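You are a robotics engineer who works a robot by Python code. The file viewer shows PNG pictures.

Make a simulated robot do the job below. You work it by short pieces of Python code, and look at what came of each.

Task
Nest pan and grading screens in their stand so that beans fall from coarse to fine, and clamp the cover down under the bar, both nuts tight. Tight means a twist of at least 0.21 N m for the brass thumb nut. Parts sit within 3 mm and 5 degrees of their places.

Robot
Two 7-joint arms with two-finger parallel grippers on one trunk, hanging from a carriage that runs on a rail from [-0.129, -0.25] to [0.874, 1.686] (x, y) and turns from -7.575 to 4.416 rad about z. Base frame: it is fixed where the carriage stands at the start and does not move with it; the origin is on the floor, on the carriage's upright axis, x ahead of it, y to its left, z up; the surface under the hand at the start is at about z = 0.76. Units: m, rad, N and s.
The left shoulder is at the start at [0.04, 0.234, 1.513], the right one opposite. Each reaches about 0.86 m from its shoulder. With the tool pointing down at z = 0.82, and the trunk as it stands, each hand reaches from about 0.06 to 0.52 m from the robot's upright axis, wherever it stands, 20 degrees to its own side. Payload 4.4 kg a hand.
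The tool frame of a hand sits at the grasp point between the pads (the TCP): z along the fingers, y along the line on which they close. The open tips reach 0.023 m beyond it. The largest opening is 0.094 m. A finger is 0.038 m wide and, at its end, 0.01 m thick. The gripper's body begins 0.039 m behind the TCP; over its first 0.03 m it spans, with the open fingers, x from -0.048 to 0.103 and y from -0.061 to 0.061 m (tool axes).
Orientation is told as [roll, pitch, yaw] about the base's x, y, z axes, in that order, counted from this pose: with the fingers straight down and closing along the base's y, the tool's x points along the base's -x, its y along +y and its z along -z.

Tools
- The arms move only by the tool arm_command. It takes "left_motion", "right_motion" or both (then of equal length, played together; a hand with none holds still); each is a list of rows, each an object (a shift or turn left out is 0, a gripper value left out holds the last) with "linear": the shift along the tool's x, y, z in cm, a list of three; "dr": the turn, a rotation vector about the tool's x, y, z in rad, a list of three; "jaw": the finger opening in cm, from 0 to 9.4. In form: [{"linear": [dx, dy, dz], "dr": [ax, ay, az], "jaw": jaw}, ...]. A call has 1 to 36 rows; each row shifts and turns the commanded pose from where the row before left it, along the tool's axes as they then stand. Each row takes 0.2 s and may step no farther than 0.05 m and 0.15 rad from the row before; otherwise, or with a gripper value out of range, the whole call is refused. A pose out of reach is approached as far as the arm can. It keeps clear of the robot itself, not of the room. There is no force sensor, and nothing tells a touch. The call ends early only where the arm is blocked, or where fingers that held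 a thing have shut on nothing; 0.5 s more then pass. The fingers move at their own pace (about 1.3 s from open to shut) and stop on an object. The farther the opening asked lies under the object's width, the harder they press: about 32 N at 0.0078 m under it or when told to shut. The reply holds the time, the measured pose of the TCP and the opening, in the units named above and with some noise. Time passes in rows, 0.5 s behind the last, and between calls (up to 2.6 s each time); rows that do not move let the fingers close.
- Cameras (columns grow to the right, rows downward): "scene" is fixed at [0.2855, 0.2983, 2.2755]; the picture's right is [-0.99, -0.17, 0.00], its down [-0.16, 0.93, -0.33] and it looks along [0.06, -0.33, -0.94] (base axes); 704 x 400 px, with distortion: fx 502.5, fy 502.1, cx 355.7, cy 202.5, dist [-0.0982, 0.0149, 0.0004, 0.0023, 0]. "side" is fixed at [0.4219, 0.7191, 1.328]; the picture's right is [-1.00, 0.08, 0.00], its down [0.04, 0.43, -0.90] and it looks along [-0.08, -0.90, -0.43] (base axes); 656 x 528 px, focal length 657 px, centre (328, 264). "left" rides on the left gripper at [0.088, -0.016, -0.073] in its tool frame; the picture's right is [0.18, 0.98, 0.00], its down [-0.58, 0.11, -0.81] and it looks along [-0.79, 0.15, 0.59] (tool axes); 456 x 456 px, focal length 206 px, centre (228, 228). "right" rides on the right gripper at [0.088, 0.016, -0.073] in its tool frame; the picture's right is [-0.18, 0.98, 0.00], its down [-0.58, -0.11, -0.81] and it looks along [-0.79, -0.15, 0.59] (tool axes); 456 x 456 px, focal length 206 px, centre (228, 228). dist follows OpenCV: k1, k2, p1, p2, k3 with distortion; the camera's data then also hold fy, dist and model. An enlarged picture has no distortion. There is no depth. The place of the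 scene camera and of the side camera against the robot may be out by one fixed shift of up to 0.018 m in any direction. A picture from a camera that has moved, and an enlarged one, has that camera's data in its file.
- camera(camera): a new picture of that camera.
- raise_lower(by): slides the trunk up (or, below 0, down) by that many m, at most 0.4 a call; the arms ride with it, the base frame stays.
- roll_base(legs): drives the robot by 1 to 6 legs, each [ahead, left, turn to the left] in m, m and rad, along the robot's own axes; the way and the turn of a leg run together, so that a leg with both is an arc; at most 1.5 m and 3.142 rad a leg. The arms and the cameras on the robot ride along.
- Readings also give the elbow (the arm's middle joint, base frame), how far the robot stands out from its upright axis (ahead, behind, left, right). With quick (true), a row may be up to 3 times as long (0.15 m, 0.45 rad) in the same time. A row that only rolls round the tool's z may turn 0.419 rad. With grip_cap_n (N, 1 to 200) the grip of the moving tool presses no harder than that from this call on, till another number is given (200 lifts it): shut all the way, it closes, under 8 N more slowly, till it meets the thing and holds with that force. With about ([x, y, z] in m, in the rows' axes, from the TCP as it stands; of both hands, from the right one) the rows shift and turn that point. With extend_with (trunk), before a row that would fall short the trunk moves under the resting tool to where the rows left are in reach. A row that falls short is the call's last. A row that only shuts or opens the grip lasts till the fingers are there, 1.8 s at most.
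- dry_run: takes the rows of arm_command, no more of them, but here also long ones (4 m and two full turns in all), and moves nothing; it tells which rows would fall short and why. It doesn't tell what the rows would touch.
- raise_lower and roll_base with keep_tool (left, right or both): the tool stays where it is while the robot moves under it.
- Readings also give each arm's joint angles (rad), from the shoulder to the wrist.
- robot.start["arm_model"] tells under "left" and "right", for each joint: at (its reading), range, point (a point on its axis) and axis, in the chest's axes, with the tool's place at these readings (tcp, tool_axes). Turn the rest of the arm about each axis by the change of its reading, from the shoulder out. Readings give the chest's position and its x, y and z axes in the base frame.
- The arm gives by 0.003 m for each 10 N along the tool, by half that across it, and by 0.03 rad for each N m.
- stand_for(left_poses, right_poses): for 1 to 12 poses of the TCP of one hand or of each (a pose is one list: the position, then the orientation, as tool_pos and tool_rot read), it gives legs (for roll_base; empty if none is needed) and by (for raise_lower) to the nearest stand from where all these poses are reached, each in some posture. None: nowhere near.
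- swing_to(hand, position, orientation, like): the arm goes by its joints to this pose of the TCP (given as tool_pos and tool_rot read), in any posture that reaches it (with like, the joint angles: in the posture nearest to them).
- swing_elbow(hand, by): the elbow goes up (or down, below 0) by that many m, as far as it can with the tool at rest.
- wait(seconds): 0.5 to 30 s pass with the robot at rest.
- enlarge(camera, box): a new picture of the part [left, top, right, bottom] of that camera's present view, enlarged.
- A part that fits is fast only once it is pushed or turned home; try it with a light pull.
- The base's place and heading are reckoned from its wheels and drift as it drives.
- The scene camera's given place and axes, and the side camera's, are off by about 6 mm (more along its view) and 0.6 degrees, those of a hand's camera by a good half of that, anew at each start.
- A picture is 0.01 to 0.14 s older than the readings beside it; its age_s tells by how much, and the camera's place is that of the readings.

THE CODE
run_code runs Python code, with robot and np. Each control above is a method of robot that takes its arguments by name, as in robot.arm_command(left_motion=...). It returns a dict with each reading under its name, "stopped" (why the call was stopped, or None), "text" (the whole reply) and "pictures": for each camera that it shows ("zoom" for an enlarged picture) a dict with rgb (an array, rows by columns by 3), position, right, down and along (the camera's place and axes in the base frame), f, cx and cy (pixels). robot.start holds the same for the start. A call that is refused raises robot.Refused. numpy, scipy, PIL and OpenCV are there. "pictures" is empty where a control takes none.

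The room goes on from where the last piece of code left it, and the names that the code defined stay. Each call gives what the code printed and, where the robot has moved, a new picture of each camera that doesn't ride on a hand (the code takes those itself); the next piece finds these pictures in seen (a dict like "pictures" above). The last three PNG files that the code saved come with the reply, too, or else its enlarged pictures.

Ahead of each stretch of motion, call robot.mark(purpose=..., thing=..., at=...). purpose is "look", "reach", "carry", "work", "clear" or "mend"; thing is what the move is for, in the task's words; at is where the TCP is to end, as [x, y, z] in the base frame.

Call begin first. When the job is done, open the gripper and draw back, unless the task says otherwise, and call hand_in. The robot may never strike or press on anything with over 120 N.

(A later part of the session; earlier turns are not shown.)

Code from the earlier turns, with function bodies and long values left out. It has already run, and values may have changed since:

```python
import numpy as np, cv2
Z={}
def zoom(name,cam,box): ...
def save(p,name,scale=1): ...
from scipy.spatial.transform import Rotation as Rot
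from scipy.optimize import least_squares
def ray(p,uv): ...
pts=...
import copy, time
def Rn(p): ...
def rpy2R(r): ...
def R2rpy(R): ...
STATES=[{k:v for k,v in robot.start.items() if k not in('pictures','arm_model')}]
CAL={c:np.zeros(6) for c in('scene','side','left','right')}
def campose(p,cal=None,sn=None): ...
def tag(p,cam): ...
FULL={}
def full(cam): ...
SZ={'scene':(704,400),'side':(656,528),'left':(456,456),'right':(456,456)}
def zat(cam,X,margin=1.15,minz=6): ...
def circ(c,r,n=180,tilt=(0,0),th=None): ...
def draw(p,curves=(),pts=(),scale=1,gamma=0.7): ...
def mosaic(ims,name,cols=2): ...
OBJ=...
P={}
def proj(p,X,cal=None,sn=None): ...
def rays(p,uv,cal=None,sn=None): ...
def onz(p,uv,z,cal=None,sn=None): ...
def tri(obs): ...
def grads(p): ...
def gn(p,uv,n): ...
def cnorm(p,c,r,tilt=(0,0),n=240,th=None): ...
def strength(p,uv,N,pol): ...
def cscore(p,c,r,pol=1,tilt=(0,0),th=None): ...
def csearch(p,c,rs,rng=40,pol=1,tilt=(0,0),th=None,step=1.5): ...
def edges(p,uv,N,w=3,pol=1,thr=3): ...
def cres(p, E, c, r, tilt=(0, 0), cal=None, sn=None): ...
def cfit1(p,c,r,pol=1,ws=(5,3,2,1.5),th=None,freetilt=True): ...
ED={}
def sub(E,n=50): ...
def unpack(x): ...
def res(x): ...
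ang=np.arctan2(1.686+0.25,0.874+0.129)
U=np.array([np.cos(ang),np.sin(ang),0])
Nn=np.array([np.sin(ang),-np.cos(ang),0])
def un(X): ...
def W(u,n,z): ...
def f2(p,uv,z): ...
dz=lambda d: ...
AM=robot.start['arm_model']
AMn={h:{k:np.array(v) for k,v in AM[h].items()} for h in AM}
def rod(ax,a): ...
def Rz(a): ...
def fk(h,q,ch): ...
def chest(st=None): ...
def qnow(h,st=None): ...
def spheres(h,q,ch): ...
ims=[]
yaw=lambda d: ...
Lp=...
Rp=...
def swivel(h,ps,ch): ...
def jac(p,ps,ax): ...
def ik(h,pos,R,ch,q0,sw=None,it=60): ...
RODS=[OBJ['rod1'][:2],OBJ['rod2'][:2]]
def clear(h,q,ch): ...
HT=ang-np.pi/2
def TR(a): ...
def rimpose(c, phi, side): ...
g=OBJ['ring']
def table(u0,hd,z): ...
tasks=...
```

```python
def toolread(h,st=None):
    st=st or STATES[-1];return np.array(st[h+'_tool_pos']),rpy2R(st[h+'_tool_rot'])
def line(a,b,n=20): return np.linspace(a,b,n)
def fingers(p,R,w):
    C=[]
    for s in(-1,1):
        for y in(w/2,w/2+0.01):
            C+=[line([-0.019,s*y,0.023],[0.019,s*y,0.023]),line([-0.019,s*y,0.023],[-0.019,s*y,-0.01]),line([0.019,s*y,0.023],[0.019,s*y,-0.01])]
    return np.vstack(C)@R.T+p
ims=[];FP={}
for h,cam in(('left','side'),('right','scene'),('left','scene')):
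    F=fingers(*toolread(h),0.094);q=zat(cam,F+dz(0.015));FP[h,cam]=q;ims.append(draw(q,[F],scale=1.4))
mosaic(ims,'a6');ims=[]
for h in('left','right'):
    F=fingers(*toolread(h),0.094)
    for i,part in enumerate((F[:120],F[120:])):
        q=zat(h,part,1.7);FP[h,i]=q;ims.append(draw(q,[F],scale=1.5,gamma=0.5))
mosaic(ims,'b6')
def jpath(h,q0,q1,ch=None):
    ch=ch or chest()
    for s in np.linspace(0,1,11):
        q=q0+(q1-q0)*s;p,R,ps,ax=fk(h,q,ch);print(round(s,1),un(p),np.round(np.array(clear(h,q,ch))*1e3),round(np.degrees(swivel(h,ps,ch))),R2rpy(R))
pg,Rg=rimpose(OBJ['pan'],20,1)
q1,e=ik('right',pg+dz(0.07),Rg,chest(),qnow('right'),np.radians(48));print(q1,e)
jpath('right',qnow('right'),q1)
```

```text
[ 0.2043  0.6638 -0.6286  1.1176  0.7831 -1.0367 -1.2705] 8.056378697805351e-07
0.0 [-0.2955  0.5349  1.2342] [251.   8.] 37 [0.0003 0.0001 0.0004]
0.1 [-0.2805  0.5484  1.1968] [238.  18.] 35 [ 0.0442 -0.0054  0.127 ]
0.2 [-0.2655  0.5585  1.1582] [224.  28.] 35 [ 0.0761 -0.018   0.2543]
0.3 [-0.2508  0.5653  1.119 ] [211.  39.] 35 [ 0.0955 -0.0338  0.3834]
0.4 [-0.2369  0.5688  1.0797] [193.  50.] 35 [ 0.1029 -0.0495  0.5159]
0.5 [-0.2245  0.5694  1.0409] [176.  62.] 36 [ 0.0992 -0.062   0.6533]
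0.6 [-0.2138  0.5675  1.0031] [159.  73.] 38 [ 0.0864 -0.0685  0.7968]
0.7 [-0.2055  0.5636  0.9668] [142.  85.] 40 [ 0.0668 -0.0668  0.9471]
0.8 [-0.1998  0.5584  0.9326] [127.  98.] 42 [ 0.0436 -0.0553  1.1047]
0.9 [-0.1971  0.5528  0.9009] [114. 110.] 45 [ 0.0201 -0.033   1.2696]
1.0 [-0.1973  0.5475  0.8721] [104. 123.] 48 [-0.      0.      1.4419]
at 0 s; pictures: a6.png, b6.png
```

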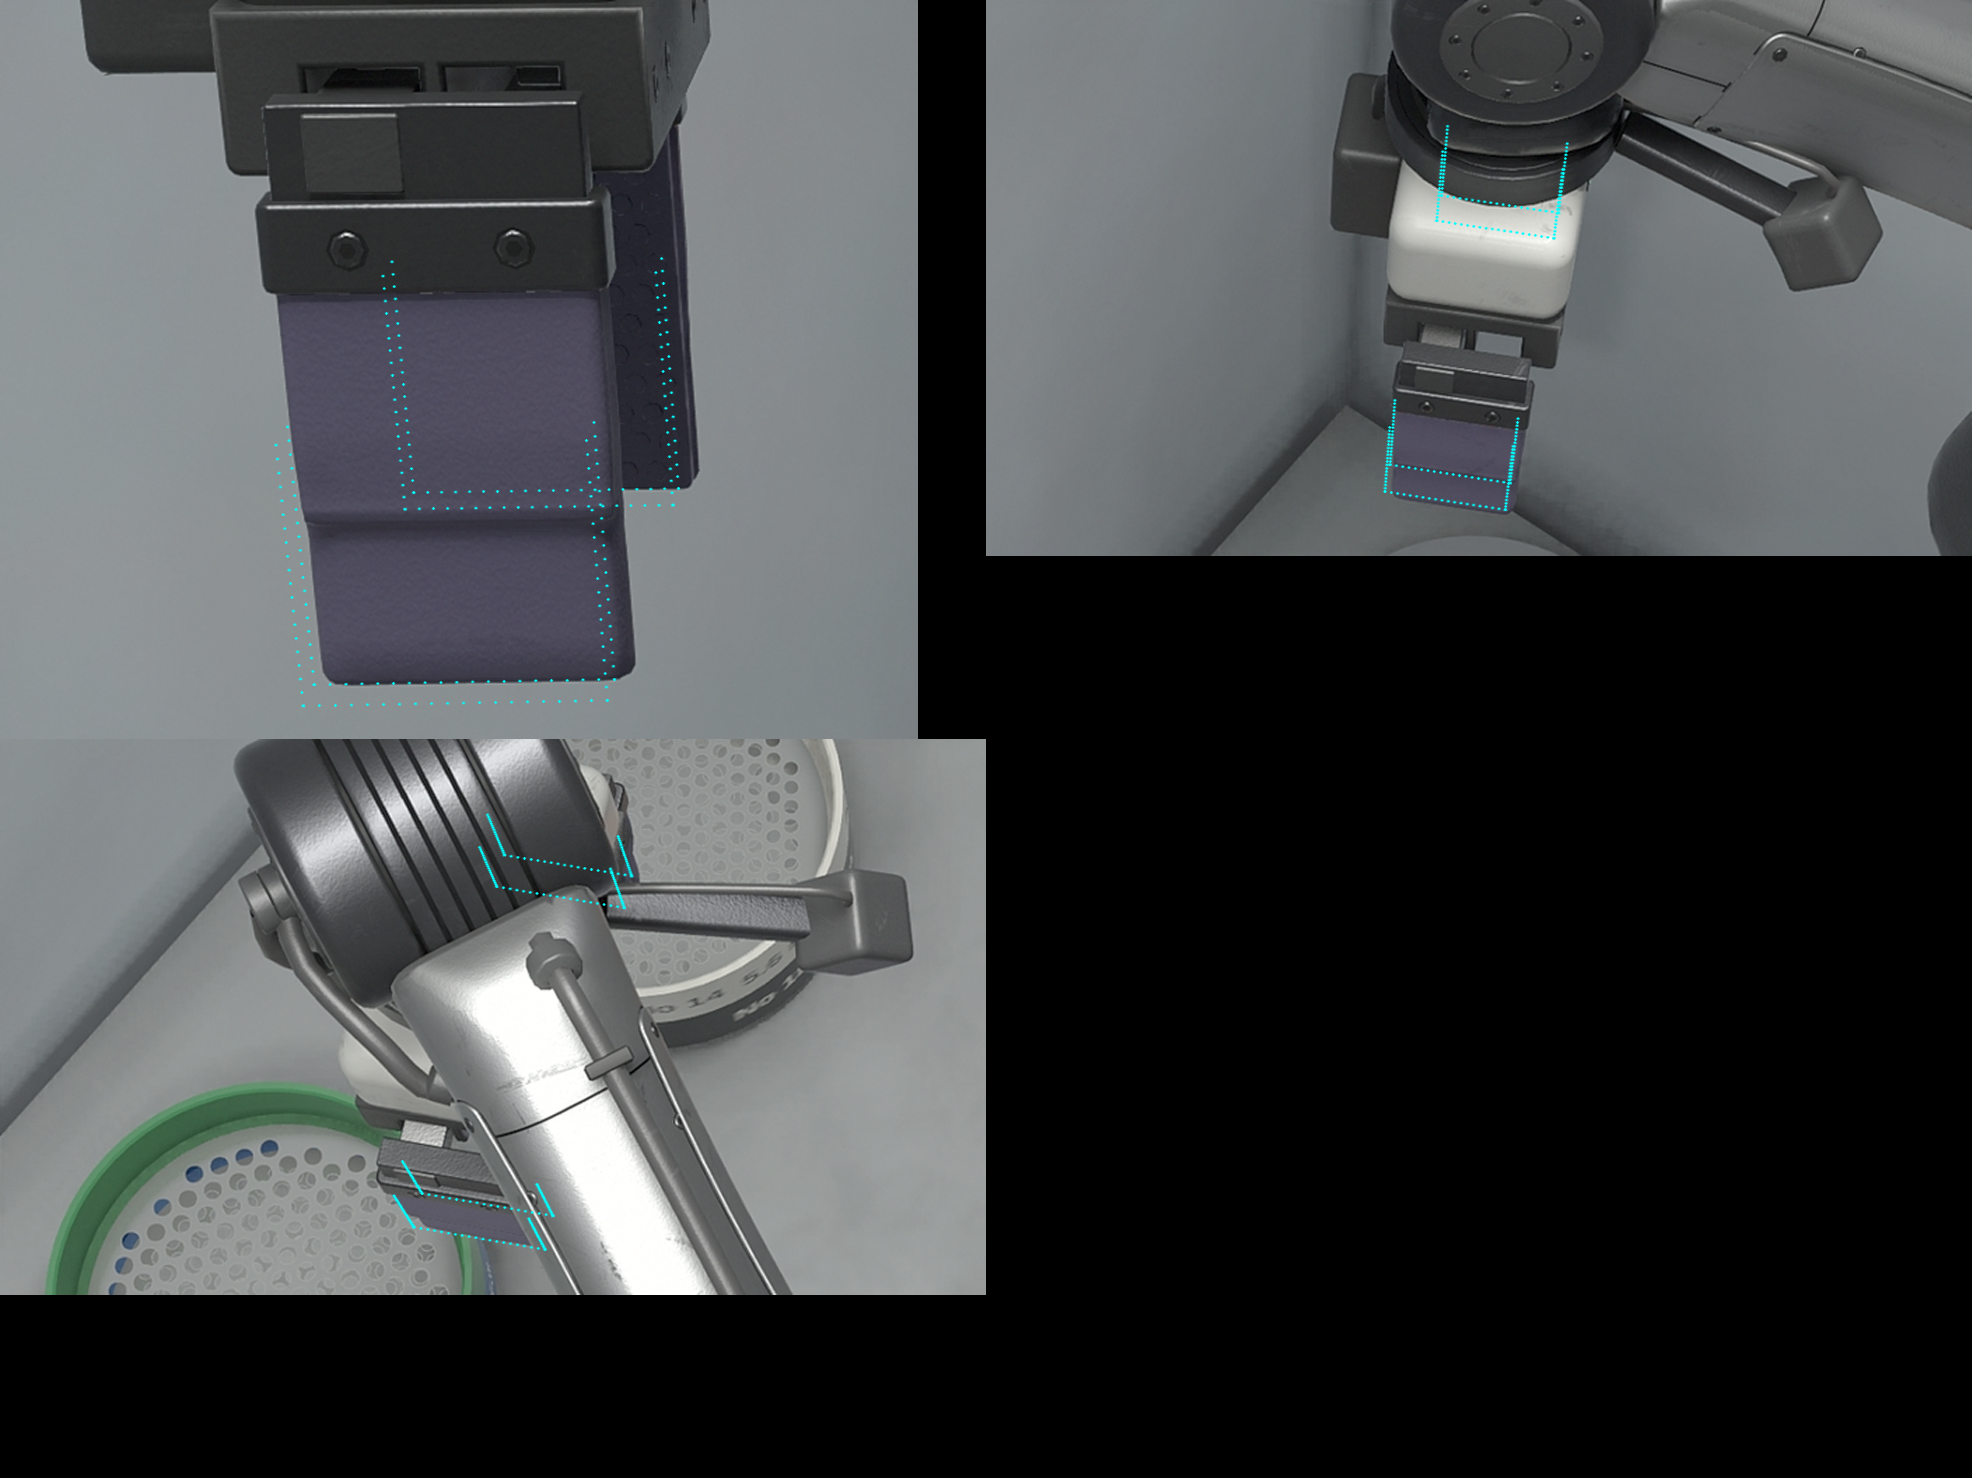

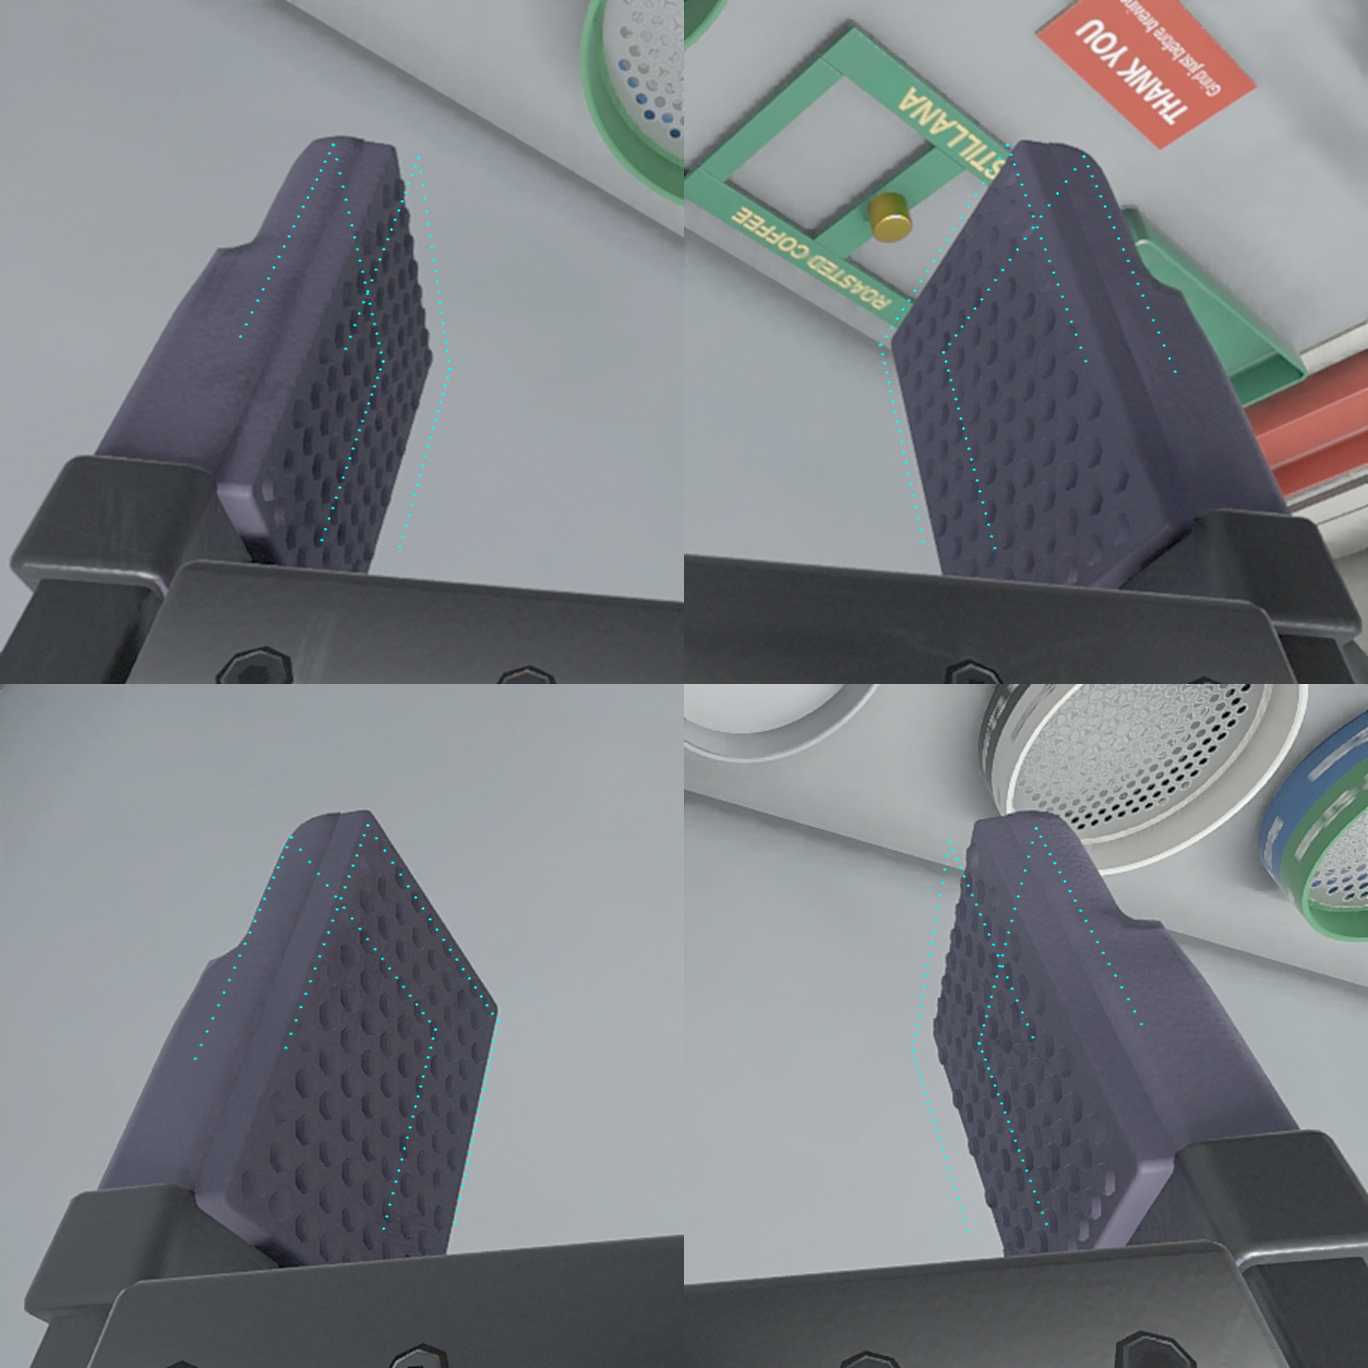

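```python
def rec(r,show=True):
    st={k:v for k,v in r.items() if k!='pictures'};STATES.append(st)
    for c,p in r.get('pictures',{}).items():
        if c in SZ: FULL[c,len(STATES)-1]=tag(p,c)
    if show:
        print('st',len(STATES)-1,'t',st.get('time_s'),'stopped',st['stopped'],'chest',st.get('chest position'),st.get('robot x, y, heading'))
        for h in('left','right'):
            q=qnow(h);ps=fk(h,q,chest())[2]
            print(' ',h[0],st[h+'_tool_pos'],st[h+'_tool_rot'],'w',st[h+'_grip_width'],'q',q,'sw',round(np.degrees(swivel(h,ps,chest()))),'clr',np.round(np.array(clear(h,q,chest()))*1e3))
    return st
tgt=pg+dz(0.075)
robot.mark(purpose='reach',thing='pan',at=list(map(float,pg)))
r=robot.swing_to(hand='right',position=list(map(float,tgt)),orientation=list(map(float,R2rpy(Rg))),like=list(map(float,q1)))
rec(r);print(r['text']);print(tgt,R2rpy(Rg))
for h in('left','right'):
    p=full(h);tp,tR=toolread(h);print(h,p['position'],(p['position']-tp)@tR,tR.T@p['along'])
mosaic([draw(full('right'),[circ(OBJ['pan'],0.0763),circ(OBJ['white'],0.0763)],scale=2)],'a7')
```

```text
st 1 t 2.4 stopped None chest [0.0001, -0.0007, 1.5132] [0.0009, -0.0005, 0.0]
  l [0.5239, -0.0344, 1.1667] [0.001, -0.001, 0.001] w 0.0942 q [ 0.756 -0.024 -0.853  1.361  0.559 -1.878  0.892] sw 42 clr [179. 667.]
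  r [0.395, -0.4264, 0.8767] [-0.002, -0.003, 1.439] w 0.0939 q [ 0.197  0.675 -0.627  1.143  0.785 -1.044 -1.258] sw 48 clr [106. 119.]
time_s: 2.4
left_tool_pos: [0.5239, -0.0344, 1.1667]
left_tool_rot: [0.001, -0.001, 0.001]
left_grip_width: 0.0942
left_joint angles: [0.756, -0.024, -0.853, 1.361, 0.559, -1.878, 0.892]
left_elbow: [0.3113, 0.2019, 1.2552]
right_tool_pos: [0.395, -0.4264, 0.8767]
right_tool_rot: [-0.002, -0.003, 1.439]
right_grip_width: 0.0939
right_joint angles: [0.197, 0.675, -0.627, 1.143, 0.785, -1.044, -1.258]
right_elbow: [0.1239, -0.4543, 1.2227]
trunk travel left (down, up): [-0.65, 0.12]
robot x, y, heading: [0.0009, -0.0005, 0.0]
stands out: [0.578, 0.094, 0.303, 0.54]
chest position: [0.0001, -0.0007, 1.5132]
chest axes: [[1.0, 0.0, 0.0001], [0.0, 1.0, 0.0], [-0.0001, 0.0, 1.0]]
[ 0.3954 -0.4271  0.8771] [0.     0.     1.4419]
left [ 0.4343 -0.0533  1.24  ] [ 0.0895 -0.0187 -0.0734] [-0.7917  0.1453  0.5934]
right [ 0.3682 -0.5111  0.9493] [ 0.0873  0.0153 -0.0729] [-0.7916 -0.1486  0.5927]
at 2 s; pictures: scene, side, a7.png
```

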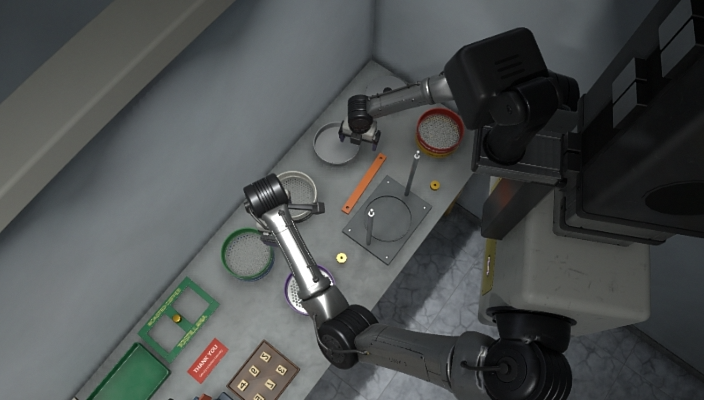

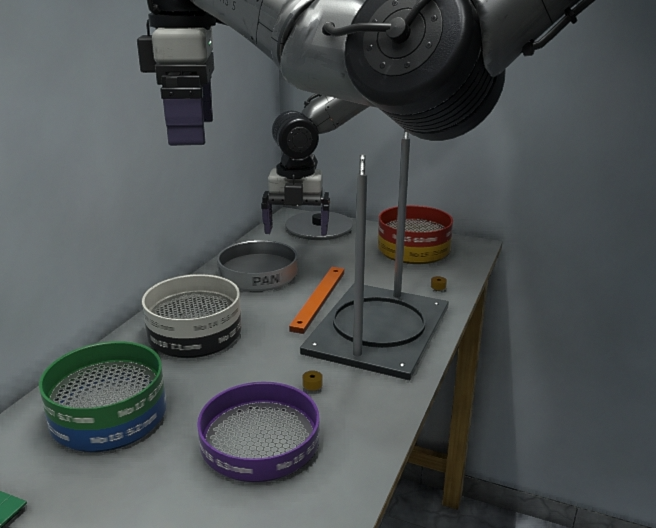

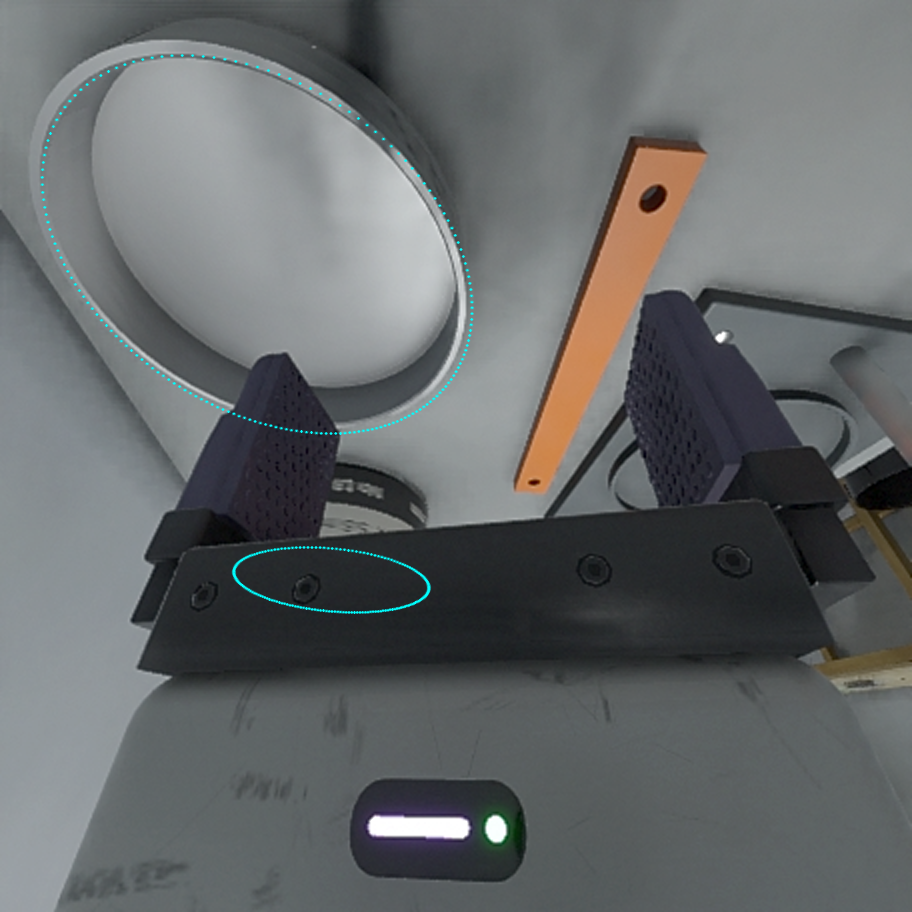

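```python
tp,tR=toolread('right');F=fingers(tp,tR,0.094)
G1={}
G1['side']=zat('side',F+dz(0.03));G1['scene']=zat('scene',F+dz(0.03))
mosaic([draw(G1['side'],[F],scale=2,gamma=0.5)[:,250:1100],draw(G1['scene'],[F],scale=2.5,gamma=0.5)[:,450:1300]],'a8')
def zbox(cam,c,w):
    W_,H=SZ[cam];h=w*H/W_;l=int(np.clip(round(c[0]-w/2),0,W_-w));t=int(np.clip(round(c[1]-h/2),0,H-h))
    q=tag(robot.enlarge(camera=cam,box=[l,t,l+int(w),t+int(round(h))])['pictures']['zoom'],cam);return q
SCR={}
for h,cs in(('right',[(101.5,298),(153,294),(297,285),(366,280)]),('left',[(110,272),(172,276),(304,285),(351,288)])):
    for i,c in enumerate(cs): SCR[h,i]=zbox(h,c,76)
mosaic([draw(SCR[k],scale=2,gamma=0.45)[296:616,296:616] for k in SCR],'b8',4)
G1['pan']=zat('right',circ(OBJ['pan'],0.08));G1['h1']=zat('right',circ(OBJ['h1'],0.01));G1['h2']=zat('right',circ(OBJ['h2'],0.012));G1['ring']=zat('right',circ(OBJ['ring'],0.08))
mosaic([draw(G1[k]) for k in('pan','h1','h2','ring')],'c8',4)
```

```text
at 2 s; pictures: a8.png, b8.png, c8.png
```

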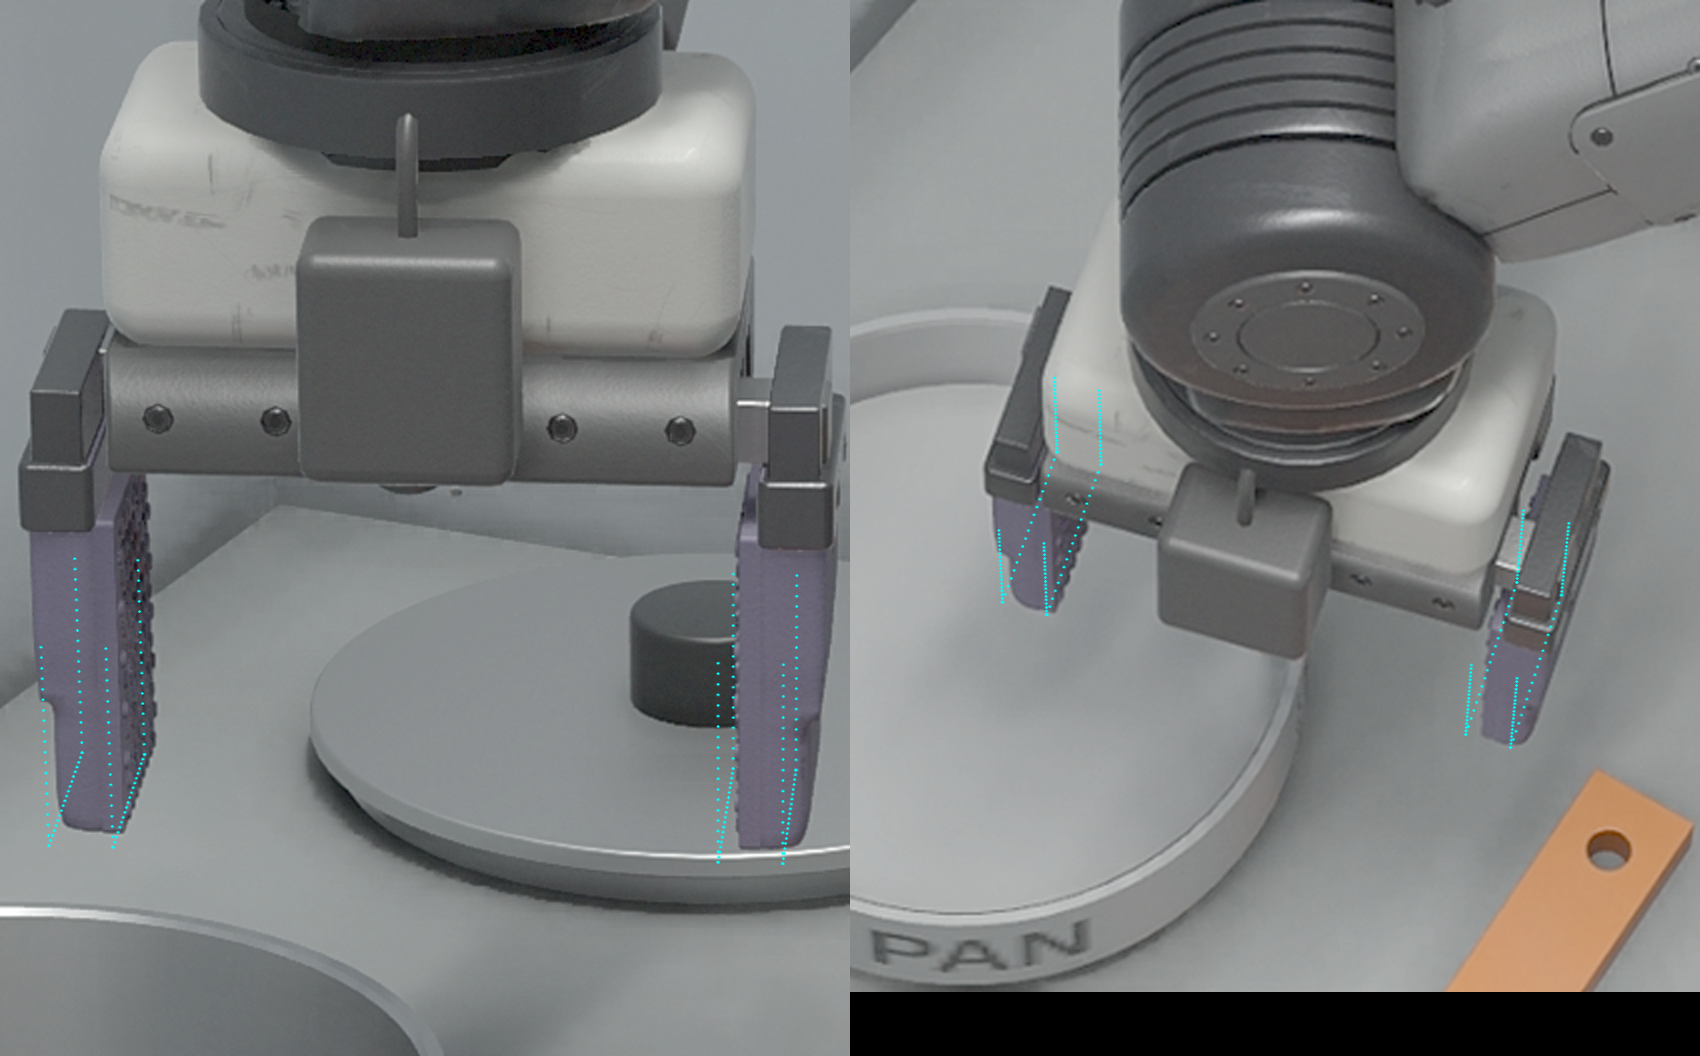

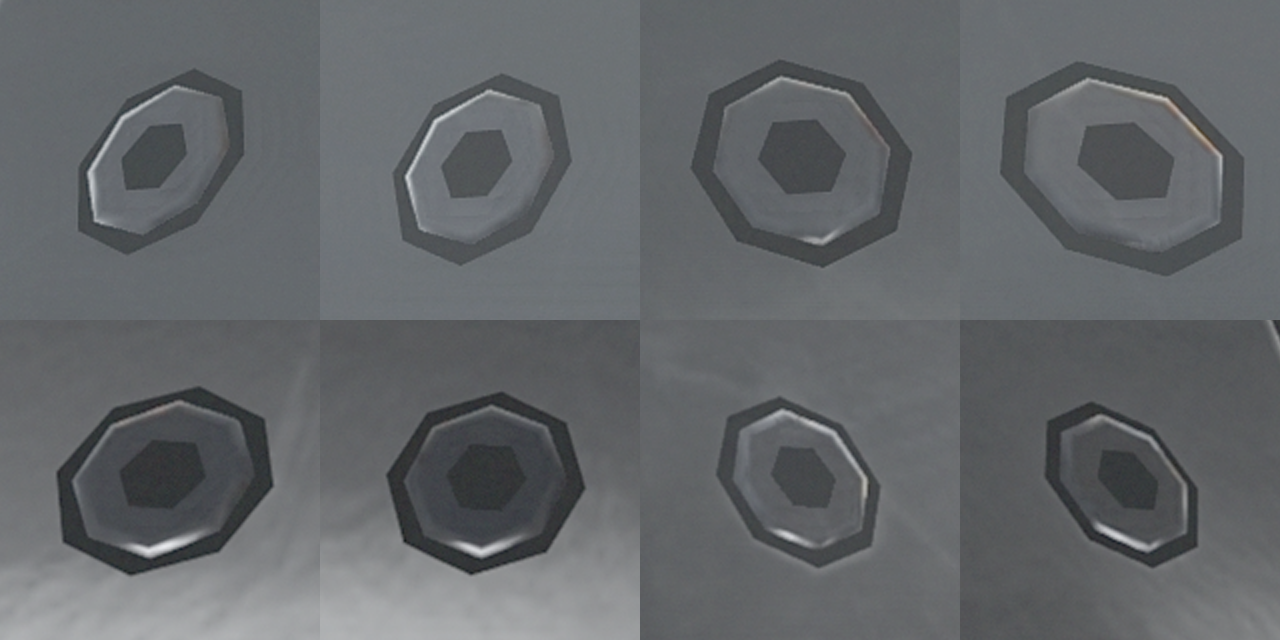

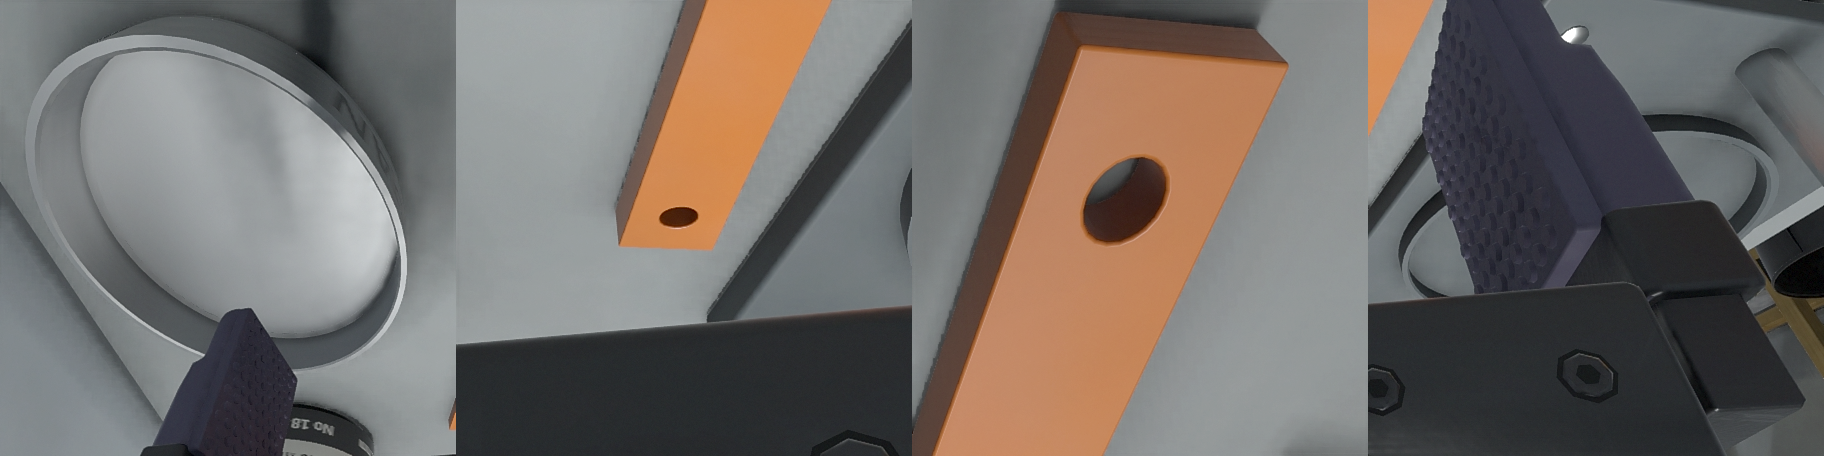

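```python
V={}   # named parameters
def rv(w):
    a=np.linalg.norm(w);return np.eye(3) if a<1e-14 else rod(w/a,a)
def nommount(h):
    s=1 if h=='right' else -1;a=np.array([-0.7918,-s*0.147,0.5929]);a/=np.linalg.norm(a)
    r=np.array([a[1],-a[0],0]);r/=np.linalg.norm(r);return np.array([0.088,s*0.0163,-0.073]),np.stack([r,np.cross(a,r),a],1)
NM={h:nommount(h) for h in('left','right')}
for c in('scene','side'): V[c]=CAL[c].copy()
for c in('left','right'): V[c]=np.zeros(6)
V['base0']=np.zeros(3);BASEOF={};CURBASE='base0'
def b2w(p,R,b):
    x=V[b];Q=Rz(x[2]);return Q@p+[x[0],x[1],0],Q@R
def w2b(p,R,b=None):
    x=V[b or CURBASE];Q=Rz(x[2]).T;return Q@(p-[x[0],x[1],0]),Q@R
CAMT={}
def camtool(h,st):
    if (h,st) not in CAMT:
        p=FULL[h,st] if (h,st) in FULL else full(h);assert p['st']==st
        R=p['R']@NM[h][1].T;CAMT[h,st]=(p['position']-R@NM[h][0],R);BASEOF.setdefault(st,CURBASE)
        V['T',h,st]=np.zeros(6);CAMT['w',h,st]=b2w(*CAMT[h,st],BASEOF[st])
    return CAMT[h,st]
def tool(h,st=None):
    st=len(STATES)-1 if st is None else st
    camtool(h,st);p,R=CAMT['w',h,st];x=V['T',h,st];return p+x[:3],rv(x[3:])@R
def campose(p,cal=None,sn=None):
    h=p['cam'];c=V[h]
    if h in('scene','side'): return FIX[h][0]@rv(c[3:]),FIX[h][1]+c[:3]
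    t,R=tool(h,p['st']);return R@NM[h][1]@rv(c[3:]),t+R@(NM[h][0]+c[:3])
FIX={h:(FULL[h,0]['R'],np.array(FULL[h,0]['position'])) for h in('scene','side')}
def pdeps(p): 
    if p['cam'] in FIX: return [p['cam']]
    camtool(p['cam'],p['st']);return [p['cam'],('T',p['cam'],p['st'])]
B={}
def solve(free=None,blocks=None,it=8,verbose=False):
    bl=[B[k] for k in (blocks or B)]
    if free is None: free=list(dict.fromkeys(d for b in bl for d in b[1] if d!='base0'))
    idx={};n=0
    for k in free: idx[k]=n;n+=len(V[k])
    bl=[b for b in bl if any(d in idx for d in b[1])]
    for _ in range(it):
        H=np.eye(n)*1.0;gv=np.zeros(n);cost=0
        for f,deps,rob in bl:
            r=f();w=1/np.sqrt(1+(r/2.5)**2) if rob else np.ones_like(r);cols=[];J=[]
            for d in dict.fromkeys(deps):
                if d in idx:
                    for i in range(len(V[d])):
                        V[d][i]+=1e-6;J.append((f()-r)/1e-6);V[d][i]-=1e-6;cols.append(idx[d]+i)
            J=np.array(J).T*w[:,None];H[np.ix_(cols,cols)]+=J.T@J;gv[cols]+=J.T@(r*w);cost+=((r*w)**2).sum()
        dx=-np.linalg.solve(H,gv)
        for k in free: V[k]=V[k]+dx[idx[k]:idx[k]+len(V[k])]
        if verbose: print('cost',cost)
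        if np.abs(dx).max()<5e-6: break
    sd=np.sqrt(np.diag(np.linalg.inv(H)));return {k:sd[idx[k]:idx[k]+len(V[k])] for k in free}
def addpt(name,p,uv,f,deps,sig=0.5):
    uv=np.array(uv,float);B[name]=(lambda:((proj(p,f())-uv)/sig).ravel(),pdeps(p)+deps,True)
def addcirc(name,p,E,f,deps,sig=0.7,n=40):
    E=sub(E,n);B[name]=(lambda:cres(p,E,*f())/sig,pdeps(p)+deps,True)
def prior(name,k,m,s):
    m=np.array(m,float);s=np.array(s,float);B[name]=(lambda:(V[k]-m)/s,[k],False)
def addstate(h,st,sc=(0.001,0.002),sr=(0.001,0.002)):
    camtool(h,st);b=BASEOF[st]
    def f():
        t,R=tool(h,st);o=[]
        for (p,Q),s in((camtool(h,st),sc),(toolread(h,STATES[st]),sr)):
            p,Q=b2w(p,Q,b);D=R@Q.T;o+=[(t-p)/s[0],np.array([D[2,1]-D[1,2],D[0,2]-D[2,0],D[1,0]-D[0,1]])/2/s[1]]
        return np.concatenate(o)
    B['state',h,st]=(f,[('T',h,st),b],False)
V['shift']=np.zeros(3);prior('pshift','shift',0,0.012)
for c in('scene','side'): B['p'+c]=(lambda c=c:np.r_[(V[c][:3]-V['shift'])/0.006,V[c][3:]/0.008],[c,'shift'],False)
for c in('left','right'): prior('p'+c,c,0,[0.003]*3+[0.005]*3)
V['R']=np.array([0.0763,0.0758])
for n in OBJ: V[n]=OBJ[n].copy()
for k in P: addcirc(('c',0)+k,P[k],ED[k],lambda n=k[1]:(V[n],V['R'][int(n=='cover')]),[k[1],'R'],1.5 if k[1]=='cover' else 0.7)
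B['level']=(lambda:np.array([V['red'][2]-V['green'][2],V['white'][2]-V['green'][2],V['green'][2]-V['purple'][2]-0.032,V['h1'][2]-V['h2'][2],V['rod1'][2]-V['rod2'][2],*((V['rod1']+V['rod2'])/2-V['ring'])[:2]])/0.0001,['red','green','white','purple','h1','h2','rod1','rod2','ring'],False)
for k,(a,b) in pts.items(): addpt(('s',k),Z['s_stand'],a,lambda k=k:V[k],[k],0.8);addpt(('t',k),Z['t_stand'],b,lambda k=k:V[k],[k],0.8)
for k,a,b in(('rod1',(179,391),(266.5,216)),('rod2',(465.5,154),(400,48))): addpt(('s',k),Z['s_rods'],a,lambda k=k:V[k],[k],0.8);addpt(('t',k),Z['t_stand'],b,lambda k=k:V[k],[k],0.8)
for h in('left','right'): addstate(h,0)
addstate('right',1)
# screws on the gripper body: x, y_inner, y_outer, z
V['scr']=np.array([0.0235,0.022,0.04,-0.048])
def screws(face): x,a,b,z=V['scr'];return np.array([[face*x,y,z] for y in(-b,-a,a,b)])
def intool(h,st,X): t,R=tool(h,st);return np.array(X)@R.T+t
sc_uv={'right':[(154,156.5),(477-320,163.5),(802-640,156.5),(1126-960,160.5)],'left':[(162.5,474.5-320),(486.5-320,478-320),(804-640,476.5-320),(1128-960,480-320)]}
for h in sc_uv:
    for i,uv in enumerate(sc_uv[h]):
        addpt(('scr',h,i),SCR[h,i],(np.array(uv)+296)/2-.25,lambda h=h,i=i:intool(h,1,screws(1)[i]),['scr'],0.4);B['scr',h,i]=(B['scr',h,i][0],[h,'scr'],True)
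addpt('scr_side1',G1['side'],(np.array([(157.5,418.5),(275,421.5),(562.5,428),(680,431)])+[250,0])/2-.25,lambda:intool('right',1,screws(-1)),['scr',('T','right',1)],0.4)
addpt('scr_scene1',G1['scene'],(np.array([(1075,499),(1360,580),(1442.5,603.5)])+[450-850,0])/2.5-.3,lambda:intool('right',1,screws(-1)[[0,2,3]]),['scr',('T','right',1)],0.7)
# finger tip ends (only the row counts)
B['tip1']=(lambda:(proj(G1['side'],intool('right',1,[[-0.0185,-0.049,0.0227],[-0.0185,0.049,0.0227]]))[:,1]-(np.array([832,848])/2-.25))/1.5,['side',('T','right',1)],False)
B['tip0']=(lambda:(proj(FP['left','side'],intool('left',0,[[0.015,-0.0475,0.023]]))[:,1]-489/1.4)/1.5,['side',('T','left',0)],False)
V['fs']=np.array([0.0103,0.0615,-0.033])
def fscrews(s,w): x,y,z=V['fs'];return np.array([[-x,s*(y+(w-0.094)/2),z],[x,s*(y+(w-0.094)/2),z]])
addpt('fs_l',FP['left','side'],(np.array([(346.5,249),(514,247.5)])+.5)/1.4-.5,lambda:intool('left',0,fscrews(1,0.094)),['fs',('T','left',0)],0.7)
addpt('fs_r',FP['right','scene'],(np.array([(1426,406.5),(1492,417)])-[986,0]+.5)/1.4-.5,lambda:intool('right',0,fscrews(1,0.094)),['fs',('T','right',0)],0.7)
p=G1['pan'];c=V['pan'].copy()
for it in range(2): c,r,s=csearch(p,c,np.arange(0.074,0.079,0.0003),20 if it==0 else 6)
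E,x,sd_=cfit1(p,c,r);print(len(E),x,sd_);addcirc(('c',1,'right','pan'),p,E,lambda:(V['pan'],V['R'][0]),['pan','R'])
addpt('h1_1',G1['h1'],(678.5-456,217),lambda:V['h1'],['h1'],0.8);addpt('h2_1',G1['h2'],(1125.5-912,201),lambda:V['h2'],['h2'],1.2)
t0=time.time();sd=solve(it=25);print(time.time()-t0)
for k in sd: print(k,V[k],np.round(sd[k]*1e3,2))
def report(th=0.0): print({k:round(float(np.sqrt((B[k][0]()**2).mean())),2) for k in B if np.sqrt((B[k][0]()**2).mean())>th})
report()
for k in B:
    if k[0]=='state': print(k,np.round(B[k][0](),2))
```

```text
152 [ 0.4683 -0.44    0.0767 -0.0023  0.0142] 0.2544945079033733
0.37784409523010254
shift [ 0.0039 -0.0048  0.0032] [4.11 4.19 4.16]
scene [ 0.0017 -0.0098  0.0015  0.0107  0.0017 -0.0071] [1.24 1.48 1.96 0.75 0.75 0.93]
side [ 0.007  -0.001   0.0058  0.001  -0.0021 -0.0045] [1.09 1.61 0.72 0.27 0.9  0.48]
left [ 0.0002  0.0005 -0.0009 -0.0019  0.001   0.004 ] [0.22 0.09 0.32 1.38 1.04 0.47]
right [-0.0031 -0.0033  0.0033 -0.0013 -0.0023  0.0017] [0.22 0.07 0.31 1.26 0.83 0.43]
pan [ 0.4709 -0.438   0.7998] [0.45 0.47 0.63]
R [0.0765 0.0761] [0.11 0.14]
red [ 0.1446 -0.5311  0.832 ] [0.63 0.62 0.6 ]
green [ 0.6661 -0.0191  0.8319] [0.61 0.69 0.6 ]
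white [ 0.5715 -0.2244  0.832 ] [0.48 0.49 0.6 ]
purple [0.4611 0.0487 0.7999] [0.54 0.73 0.62]
cover [ 0.336  -0.6668  0.7715] [0.58 0.71 0.69]
ring [ 0.2672 -0.2157  0.7828] [0.5  0.52 0.64]
('T', 'left', 0) [ 0.0014  0.0016  0.0002  0.0014 -0.0002 -0.0002] [0.53 0.6  0.46 0.84 1.34 1.09]
('T', 'right', 0) [-0.     -0.0001  0.0001  0.0006  0.0025  0.0002] [0.49 0.52 0.5  0.66 1.2  0.98]
h1 [ 0.3986 -0.2291  0.7721] [0.51 0.65 0.7 ]
h2 [ 0.3209 -0.4187  0.7721] [0.5  0.51 0.7 ]
rod1 [ 0.314  -0.1249  1.0607] [0.51 0.67 0.51]
rod2 [ 0.2202 -0.3064  1.0606] [0.55 0.63 0.51]
riv1 [ 0.3778 -0.1566  0.7749] [0.57 1.22 1.08]
riv2 [ 0.2504 -0.091   0.7745] [0.67 1.19 1.07]
riv3 [ 0.1567 -0.2717  0.775 ] [0.75 1.28 1.08]
n1 [ 0.3868 -0.0637  0.7796] [0.58 1.19 1.07]
n2 [ 0.1338 -0.3528  0.7793] [0.79 1.34 1.08]
('T', 'right', 1) [-0.0013 -0.0005  0.0004  0.0008 -0.0018  0.0006] [0.44 0.46 0.53 1.22 0.71 1.15]
scr [ 0.0268  0.0216  0.0395 -0.0485] [0.19 0.05 0.09 0.29]
fs [ 0.0101  0.0624 -0.0329] [0.08 0.69 0.34]
{'pshift': 0.34, 'pscene': 0.77, 'pside': 0.46, 'pleft': 0.4, 'pright': 0.81, ('c', 0, 'side', 'pan'): 1.97, ('c', 0, 'side', 'red'): 0.27, ('c', 0, 'side', 'green'): 0.3, ('c', 0, 'side', 'white'): 0.31, ('c', 0, 'side', 'purple'): 0.2, ('c', 0, 'side', 'cover'): 0.41, ('c', 0, 'side', 'ring'): 0.26, ('c', 0, 'scene', 'pan'): 0.34, ('c', 0, 'scene', 'red'): 0.25, ('c', 0, 'scene', 'green'): 0.36, ('c', 0, 'scene', 'white'): 0.87, ('c', 0, 'scene', 'purple'): 0.25, ('c', 0, 'scene', 'cover'): 0.17, ('c', 0, 'scene', 'ring'): 0.23, ('c', 0, 'left', 'white'): 0.23, ('c', 0, 'left', 'green'): 0.24, ('c', 0, 'left', 'purple'): 0.17, ('c', 0, 'right', 'pan'): 0.29, ('c', 0, 'right', 'white'): 0.2, ('c', 0, 'right', 'green'): 0.18, ('c', 0, 'right', 'cover'): 0.21, 'level':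 0.38, ('s', 'riv1'): 0.07, ('t', 'riv1'): 0.17, ('s', 'riv2'): 0.01, ('t', 'riv2'): 0.02, ('s', 'riv3'): 0.01, ('t', 'riv3'): 0.02, ('s', 'h1'): 0.26, ('t', 'h1'): 0.27, ('s', 'h2'): 0.23, ('t', 'h2'): 0.44, ('s', 'n1'): 0.1, ('t', 'n1'): 0.26, ('s', 'n2'): 0.1, ('t', 'n2'): 0.22, ('s', 'rod1'): 0.38, ('t', 'rod1'): 0.12, ('s', 'rod2'): 0.34, ('t', 'rod2'): 0.45, ('state', 'left', 0): 0.77, ('state', 'right', 0): 0.7, ('state', 'right', 1): 0.78, ('scr', 'right', 0): 0.35, ('scr', 'right', 1): 0.22, ('scr', 'right', 2): 0.18, ('scr', 'right', 3): 0.53, ('scr', 'left', 0): 0.22, ('scr', 'left', 1): 0.38, ('scr', 'left', 2): 0.49, ('scr', 'left', 3): 0.34, 'scr_side1': 0.75, 'scr_scene1': 0.63, 'tip1': 0.33, 'tip0': 0.1, 'fs_l': 0.18, 'fs_r': 0.26, ('c', 1, 'right', 'pan'): 1.23, 'h1_1': 0.16, 'h2_1': 0.13}
('state', 'left', 0) [ 1.4   1.61  0.19  0.7  -0.11 -0.09 -0.15 -1.14  0.63 -0.2   0.08 -0.55]
('state', 'right', 0) [-0.01 -0.08  0.12  0.31  1.27  0.1   0.05  0.17 -1.65 -0.73  0.58  0.74]
('state', 'right', 1) [-1.3  -0.54  0.38  0.42 -0.91  0.32 -0.01  0.01  0.3   0.2  -1.97  0.11]
at 2 s; pictures: none, as the robot has not moved
```

```python
from scipy.interpolate import BSpline, interp1d
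from scipy.spatial.transform import Slerp
CMD={'right':(tgt.copy(),Rg.copy()),'left':(np.array([0.524,-0.0355,1.1672]),rpy2R([0,0,0]))};JAW={'left':9.4,'right':9.4}
def mkpath(p0,R0,wps,vmax=0.045,wmax=0.14,acc=0.018,vend=0.004):
    # wps: list of (pos,R,blend radius); corners are rounded, speed eases in and out
    Pp=[np.array(p0)]+[np.array(w[0]) for w in wps];Rs=[R0]+[w[1] for w in wps];n=len(Pp)
    L=[max(np.linalg.norm(Pp[i+1]-Pp[i]),1e-9) for i in range(n-1)]
    X=[np.r_[Pp[i],i] for i in range(n)];pts=[X[0]]
    for i in range(1,n):
        b=wps[i-1][2] if (i<n-1 and len(wps[i-1])>2) else 0
        if b>0:
            a=X[i]+(X[i-1]-X[i])*min(b/L[i-1],0.5 if i>1 else 0.8);c=X[i]+(X[i+1]-X[i])*min(b/L[i],0.5 if i<n-2 else 0.8)
            pts+=list(np.linspace(pts[-1],a,60)[1:]);t=np.linspace(0,1,60)[1:,None];pts+=list((1-t)**2*a+2*t*(1-t)*X[i]+t*t*c)
        else: pts+=list(np.linspace(pts[-1],X[i],100)[1:])
    pts=np.array(pts);sl=Slerp(np.arange(n),Rot.from_matrix(np.array(Rs)));rr=sl(np.clip(pts[:,3],0,n-1))
    ds=np.maximum(np.linalg.norm(np.diff(pts[:,:3],axis=0),axis=1),(rr[:-1].inv()*rr[1:]).magnitude()*vmax/wmax)+1e-12;s=np.r_[0,np.cumsum(ds)]
    for N in range(1,200):
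        k=np.arange(N);v=np.minimum(np.minimum(acc*(k+0.7),vend+acc*(N-1-k)),vmax)
        if v.sum()>=s[-1]: break
    Q=interp1d(s,pts,axis=0)(np.minimum(np.cumsum(v)*s[-1]/v.sum(),s[-1]))
    return [(q[:3],sl(np.clip(q[3],0,n-1)).as_matrix()) for q in Q]
def mkrows(h,poses,jaws=None):
    p,R=CMD[h];rows=[]
    for i,(p1,R1) in enumerate(poses):
        row={};d=R.T@(p1-p)*100;w=Rot.from_matrix(R.T@R1).as_rotvec()
        if np.abs(d).max()>1e-7: row['linear']=[float(x) for x in d]
        if np.abs(w).max()>1e-7: row['dr']=[float(x) if abs(x)>1e-9 else 0.0 for x in w]
        if jaws is not None and jaws[i] is not None: row['jaw']=float(jaws[i])
        if not row: row={'linear':[0.,0.,0.]}
        rows.append(row);p,R=p1,R1
    return rows
OFF={'left':np.zeros(3),'right':np.zeros(3)}
def plan(h,wps,**kw):
    return mkpath(*CMD[h],[(*w2b(w[0]+OFF[h],w[1]),*w[2:]) for w in wps],**kw)
LOG=[]
def run(show=True,kw={},**m):
    # m: hand=(poses,jaws)
    N=max(len(v[0]) for v in m.values());a={};mm={}
    for h,(ps,js) in m.items():
        js=list(js) if js is not None else [];js+= [None]*(N-len(js));ps=list(ps)+[ps[-1]]*(N-len(ps));mm[h]=(ps,js);a[h+'_motion']=mkrows(h,ps,js)
    s0=len(STATES)-1;r=robot.arm_command(**a,**kw);LOG.append((s0,mm));st=rec(r,show)
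    for h in mm:
        CMD[h]=mm[h][0][-1];p,R=toolread(h);e=(p-CMD[h][0])*1e3
        if show or np.abs(e).max()>3: print('  rows',N,h,'read-cmd mm',np.round(e,1),'mrad',np.round(Rot.from_matrix(R@CMD[h][1].T).as_rotvec()*1e3,1))
    extra=[l for l in r['text'].split('\n') if l.split(':')[0] not in STATES[0]]
    if extra: print(extra)
    return st
def simpath(h,poses,keep=False,q=None,ch=None,every=3):
    q=qnow(h) if q is None else q;ch=ch or chest();s0=swivel(h,fk(h,q,ch)[2],ch);rg=AMn[h]['range']
    for i,(p,R) in enumerate(poses):
        q,e=ik(h,p,R,ch,q,s0 if keep else None)
        if i%every==0 or i==len(poses)-1: print(i,un(p),'sw',round(np.degrees(swivel(h,fk(h,q,ch)[2],ch))),'clr',np.round(np.array(clear(h,q,ch))*1e3),np.round(q,2),[j+1 for j in range(7) if not rg[j,0]<=q[j]<=rg[j,1]] or '','FAR' if e>1e-3 else '')
    return q
def rimpose(c,phi,side):
    d=-Nn*np.cos(np.radians(phi))-U*np.sin(np.radians(phi))
    return c+d*0.0738-dz(0.001),TR(phi+90*side)
def mark(pu,th,at): robot.mark(purpose=pu,thing=th,at=[round(float(x),4) for x in at])
pg,Rg=rimpose(V['pan'],20,1)
ps=plan('right',[(pg+dz(0.035),Rg,0.02),(pg,Rg)],vmax=0.018,acc=0.008)
print(len(ps));simpath('right',ps,every=2);print(robot.dry_run(right_motion=mkrows('right',ps))['text'])
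run(right=(ps,[2.6]*len(ps)))
def seerim(cam,c,r=0.0765,pol=0,rng=10,tilt=(0,0),th=None,p=None):
    p=p or zat(cam,circ(c,r*1.05,th=th));c=np.array(c)
    c,r2,s=csearch(p,c,[r] if cam in FIX else r*np.linspace(0.985,1.015,9),rng,pol,tilt,th,step=1)
    x=np.array([*c[:2],r2,*tilt])+[0,0,0,1e-6,1e-6];z=c[2]
    for w in(5,3,2,1.5):
        E=edges(p,*cnorm(p,[x[0],x[1],z],x[2],x[3:],240,th),w,pol)
        f=lambda x:np.r_[cres(p,E,np.array([x[0],x[1],z]),x[2],x[3:]),(x[3:]-tilt)*50]
        x=least_squares(f,x,loss='cauchy',f_scale=0.5,x_scale=[1e-3]*3+[1e-2]*2).x
    e=f(x)[:-2];return p,E[np.abs(e)<0.6]
st=len(STATES)-1;addstate('right',st);solve([('T','right',st)])
tp,tR=tool('right');print('tool-target',(tp-pg)*1e3)
F=fingers(tp,tR,STATES[-1]['right_grip_width']);q=zat('side',F+dz(0.01));G2={'side':q}
mosaic([draw(full('right'),[circ(V['pan'],0.0765),F],scale=2),draw(q,[F,intool('right',st,screws(-1))],scale=1.7)],'a9')
```

```text
7
0 [-0.1973  0.5479  0.8722] sw 48 clr [105. 122.] [ 0.2   0.67 -0.63  1.12  0.78 -1.04 -1.27]  
2 [-0.1975  0.5495  0.8445] sw 46 clr [ 89. 146.] [ 0.24  0.6  -0.64  0.97  0.79 -0.97 -1.34]  
4 [-0.1975  0.5503  0.8129] sw 44 clr [ 67. 180.] [ 0.3   0.52 -0.65  0.75  0.81 -0.87 -1.45]  
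6 [-0.1975  0.5503  0.7988] sw 42 clr [ 53. 200.] [ 0.34  0.47 -0.65  0.62  0.83 -0.82 -1.52]  
every row is in reach
st 2 t 4.2 stopped None chest [0.0001, -0.0007, 1.5132] [0.0009, -0.0005, 0.0]
  l [0.5239, -0.0343, 1.1668] [0.001, -0.001, 0.001] w 0.0942 q [ 0.756 -0.024 -0.853  1.361  0.559 -1.88   0.892] sw 42 clr [179. 667.]
  r [0.3965, -0.428, 0.7985] [0.0, -0.003, 1.441] w 0.0262 q [ 0.335  0.471 -0.646  0.62   0.836 -0.817 -1.525] sw 42 clr [ 53. 200.]
  rows 7 right read-cmd mm [-1.2  0.5 -0.3] mrad [ 3.  -0.4 -0.9]
["right joints allow a turn about the tool's z of: [4.887, -1.571]"]
tool-target [-0.1099  0.5974 -0.5519]
at 4 s; pictures: scene, side
```

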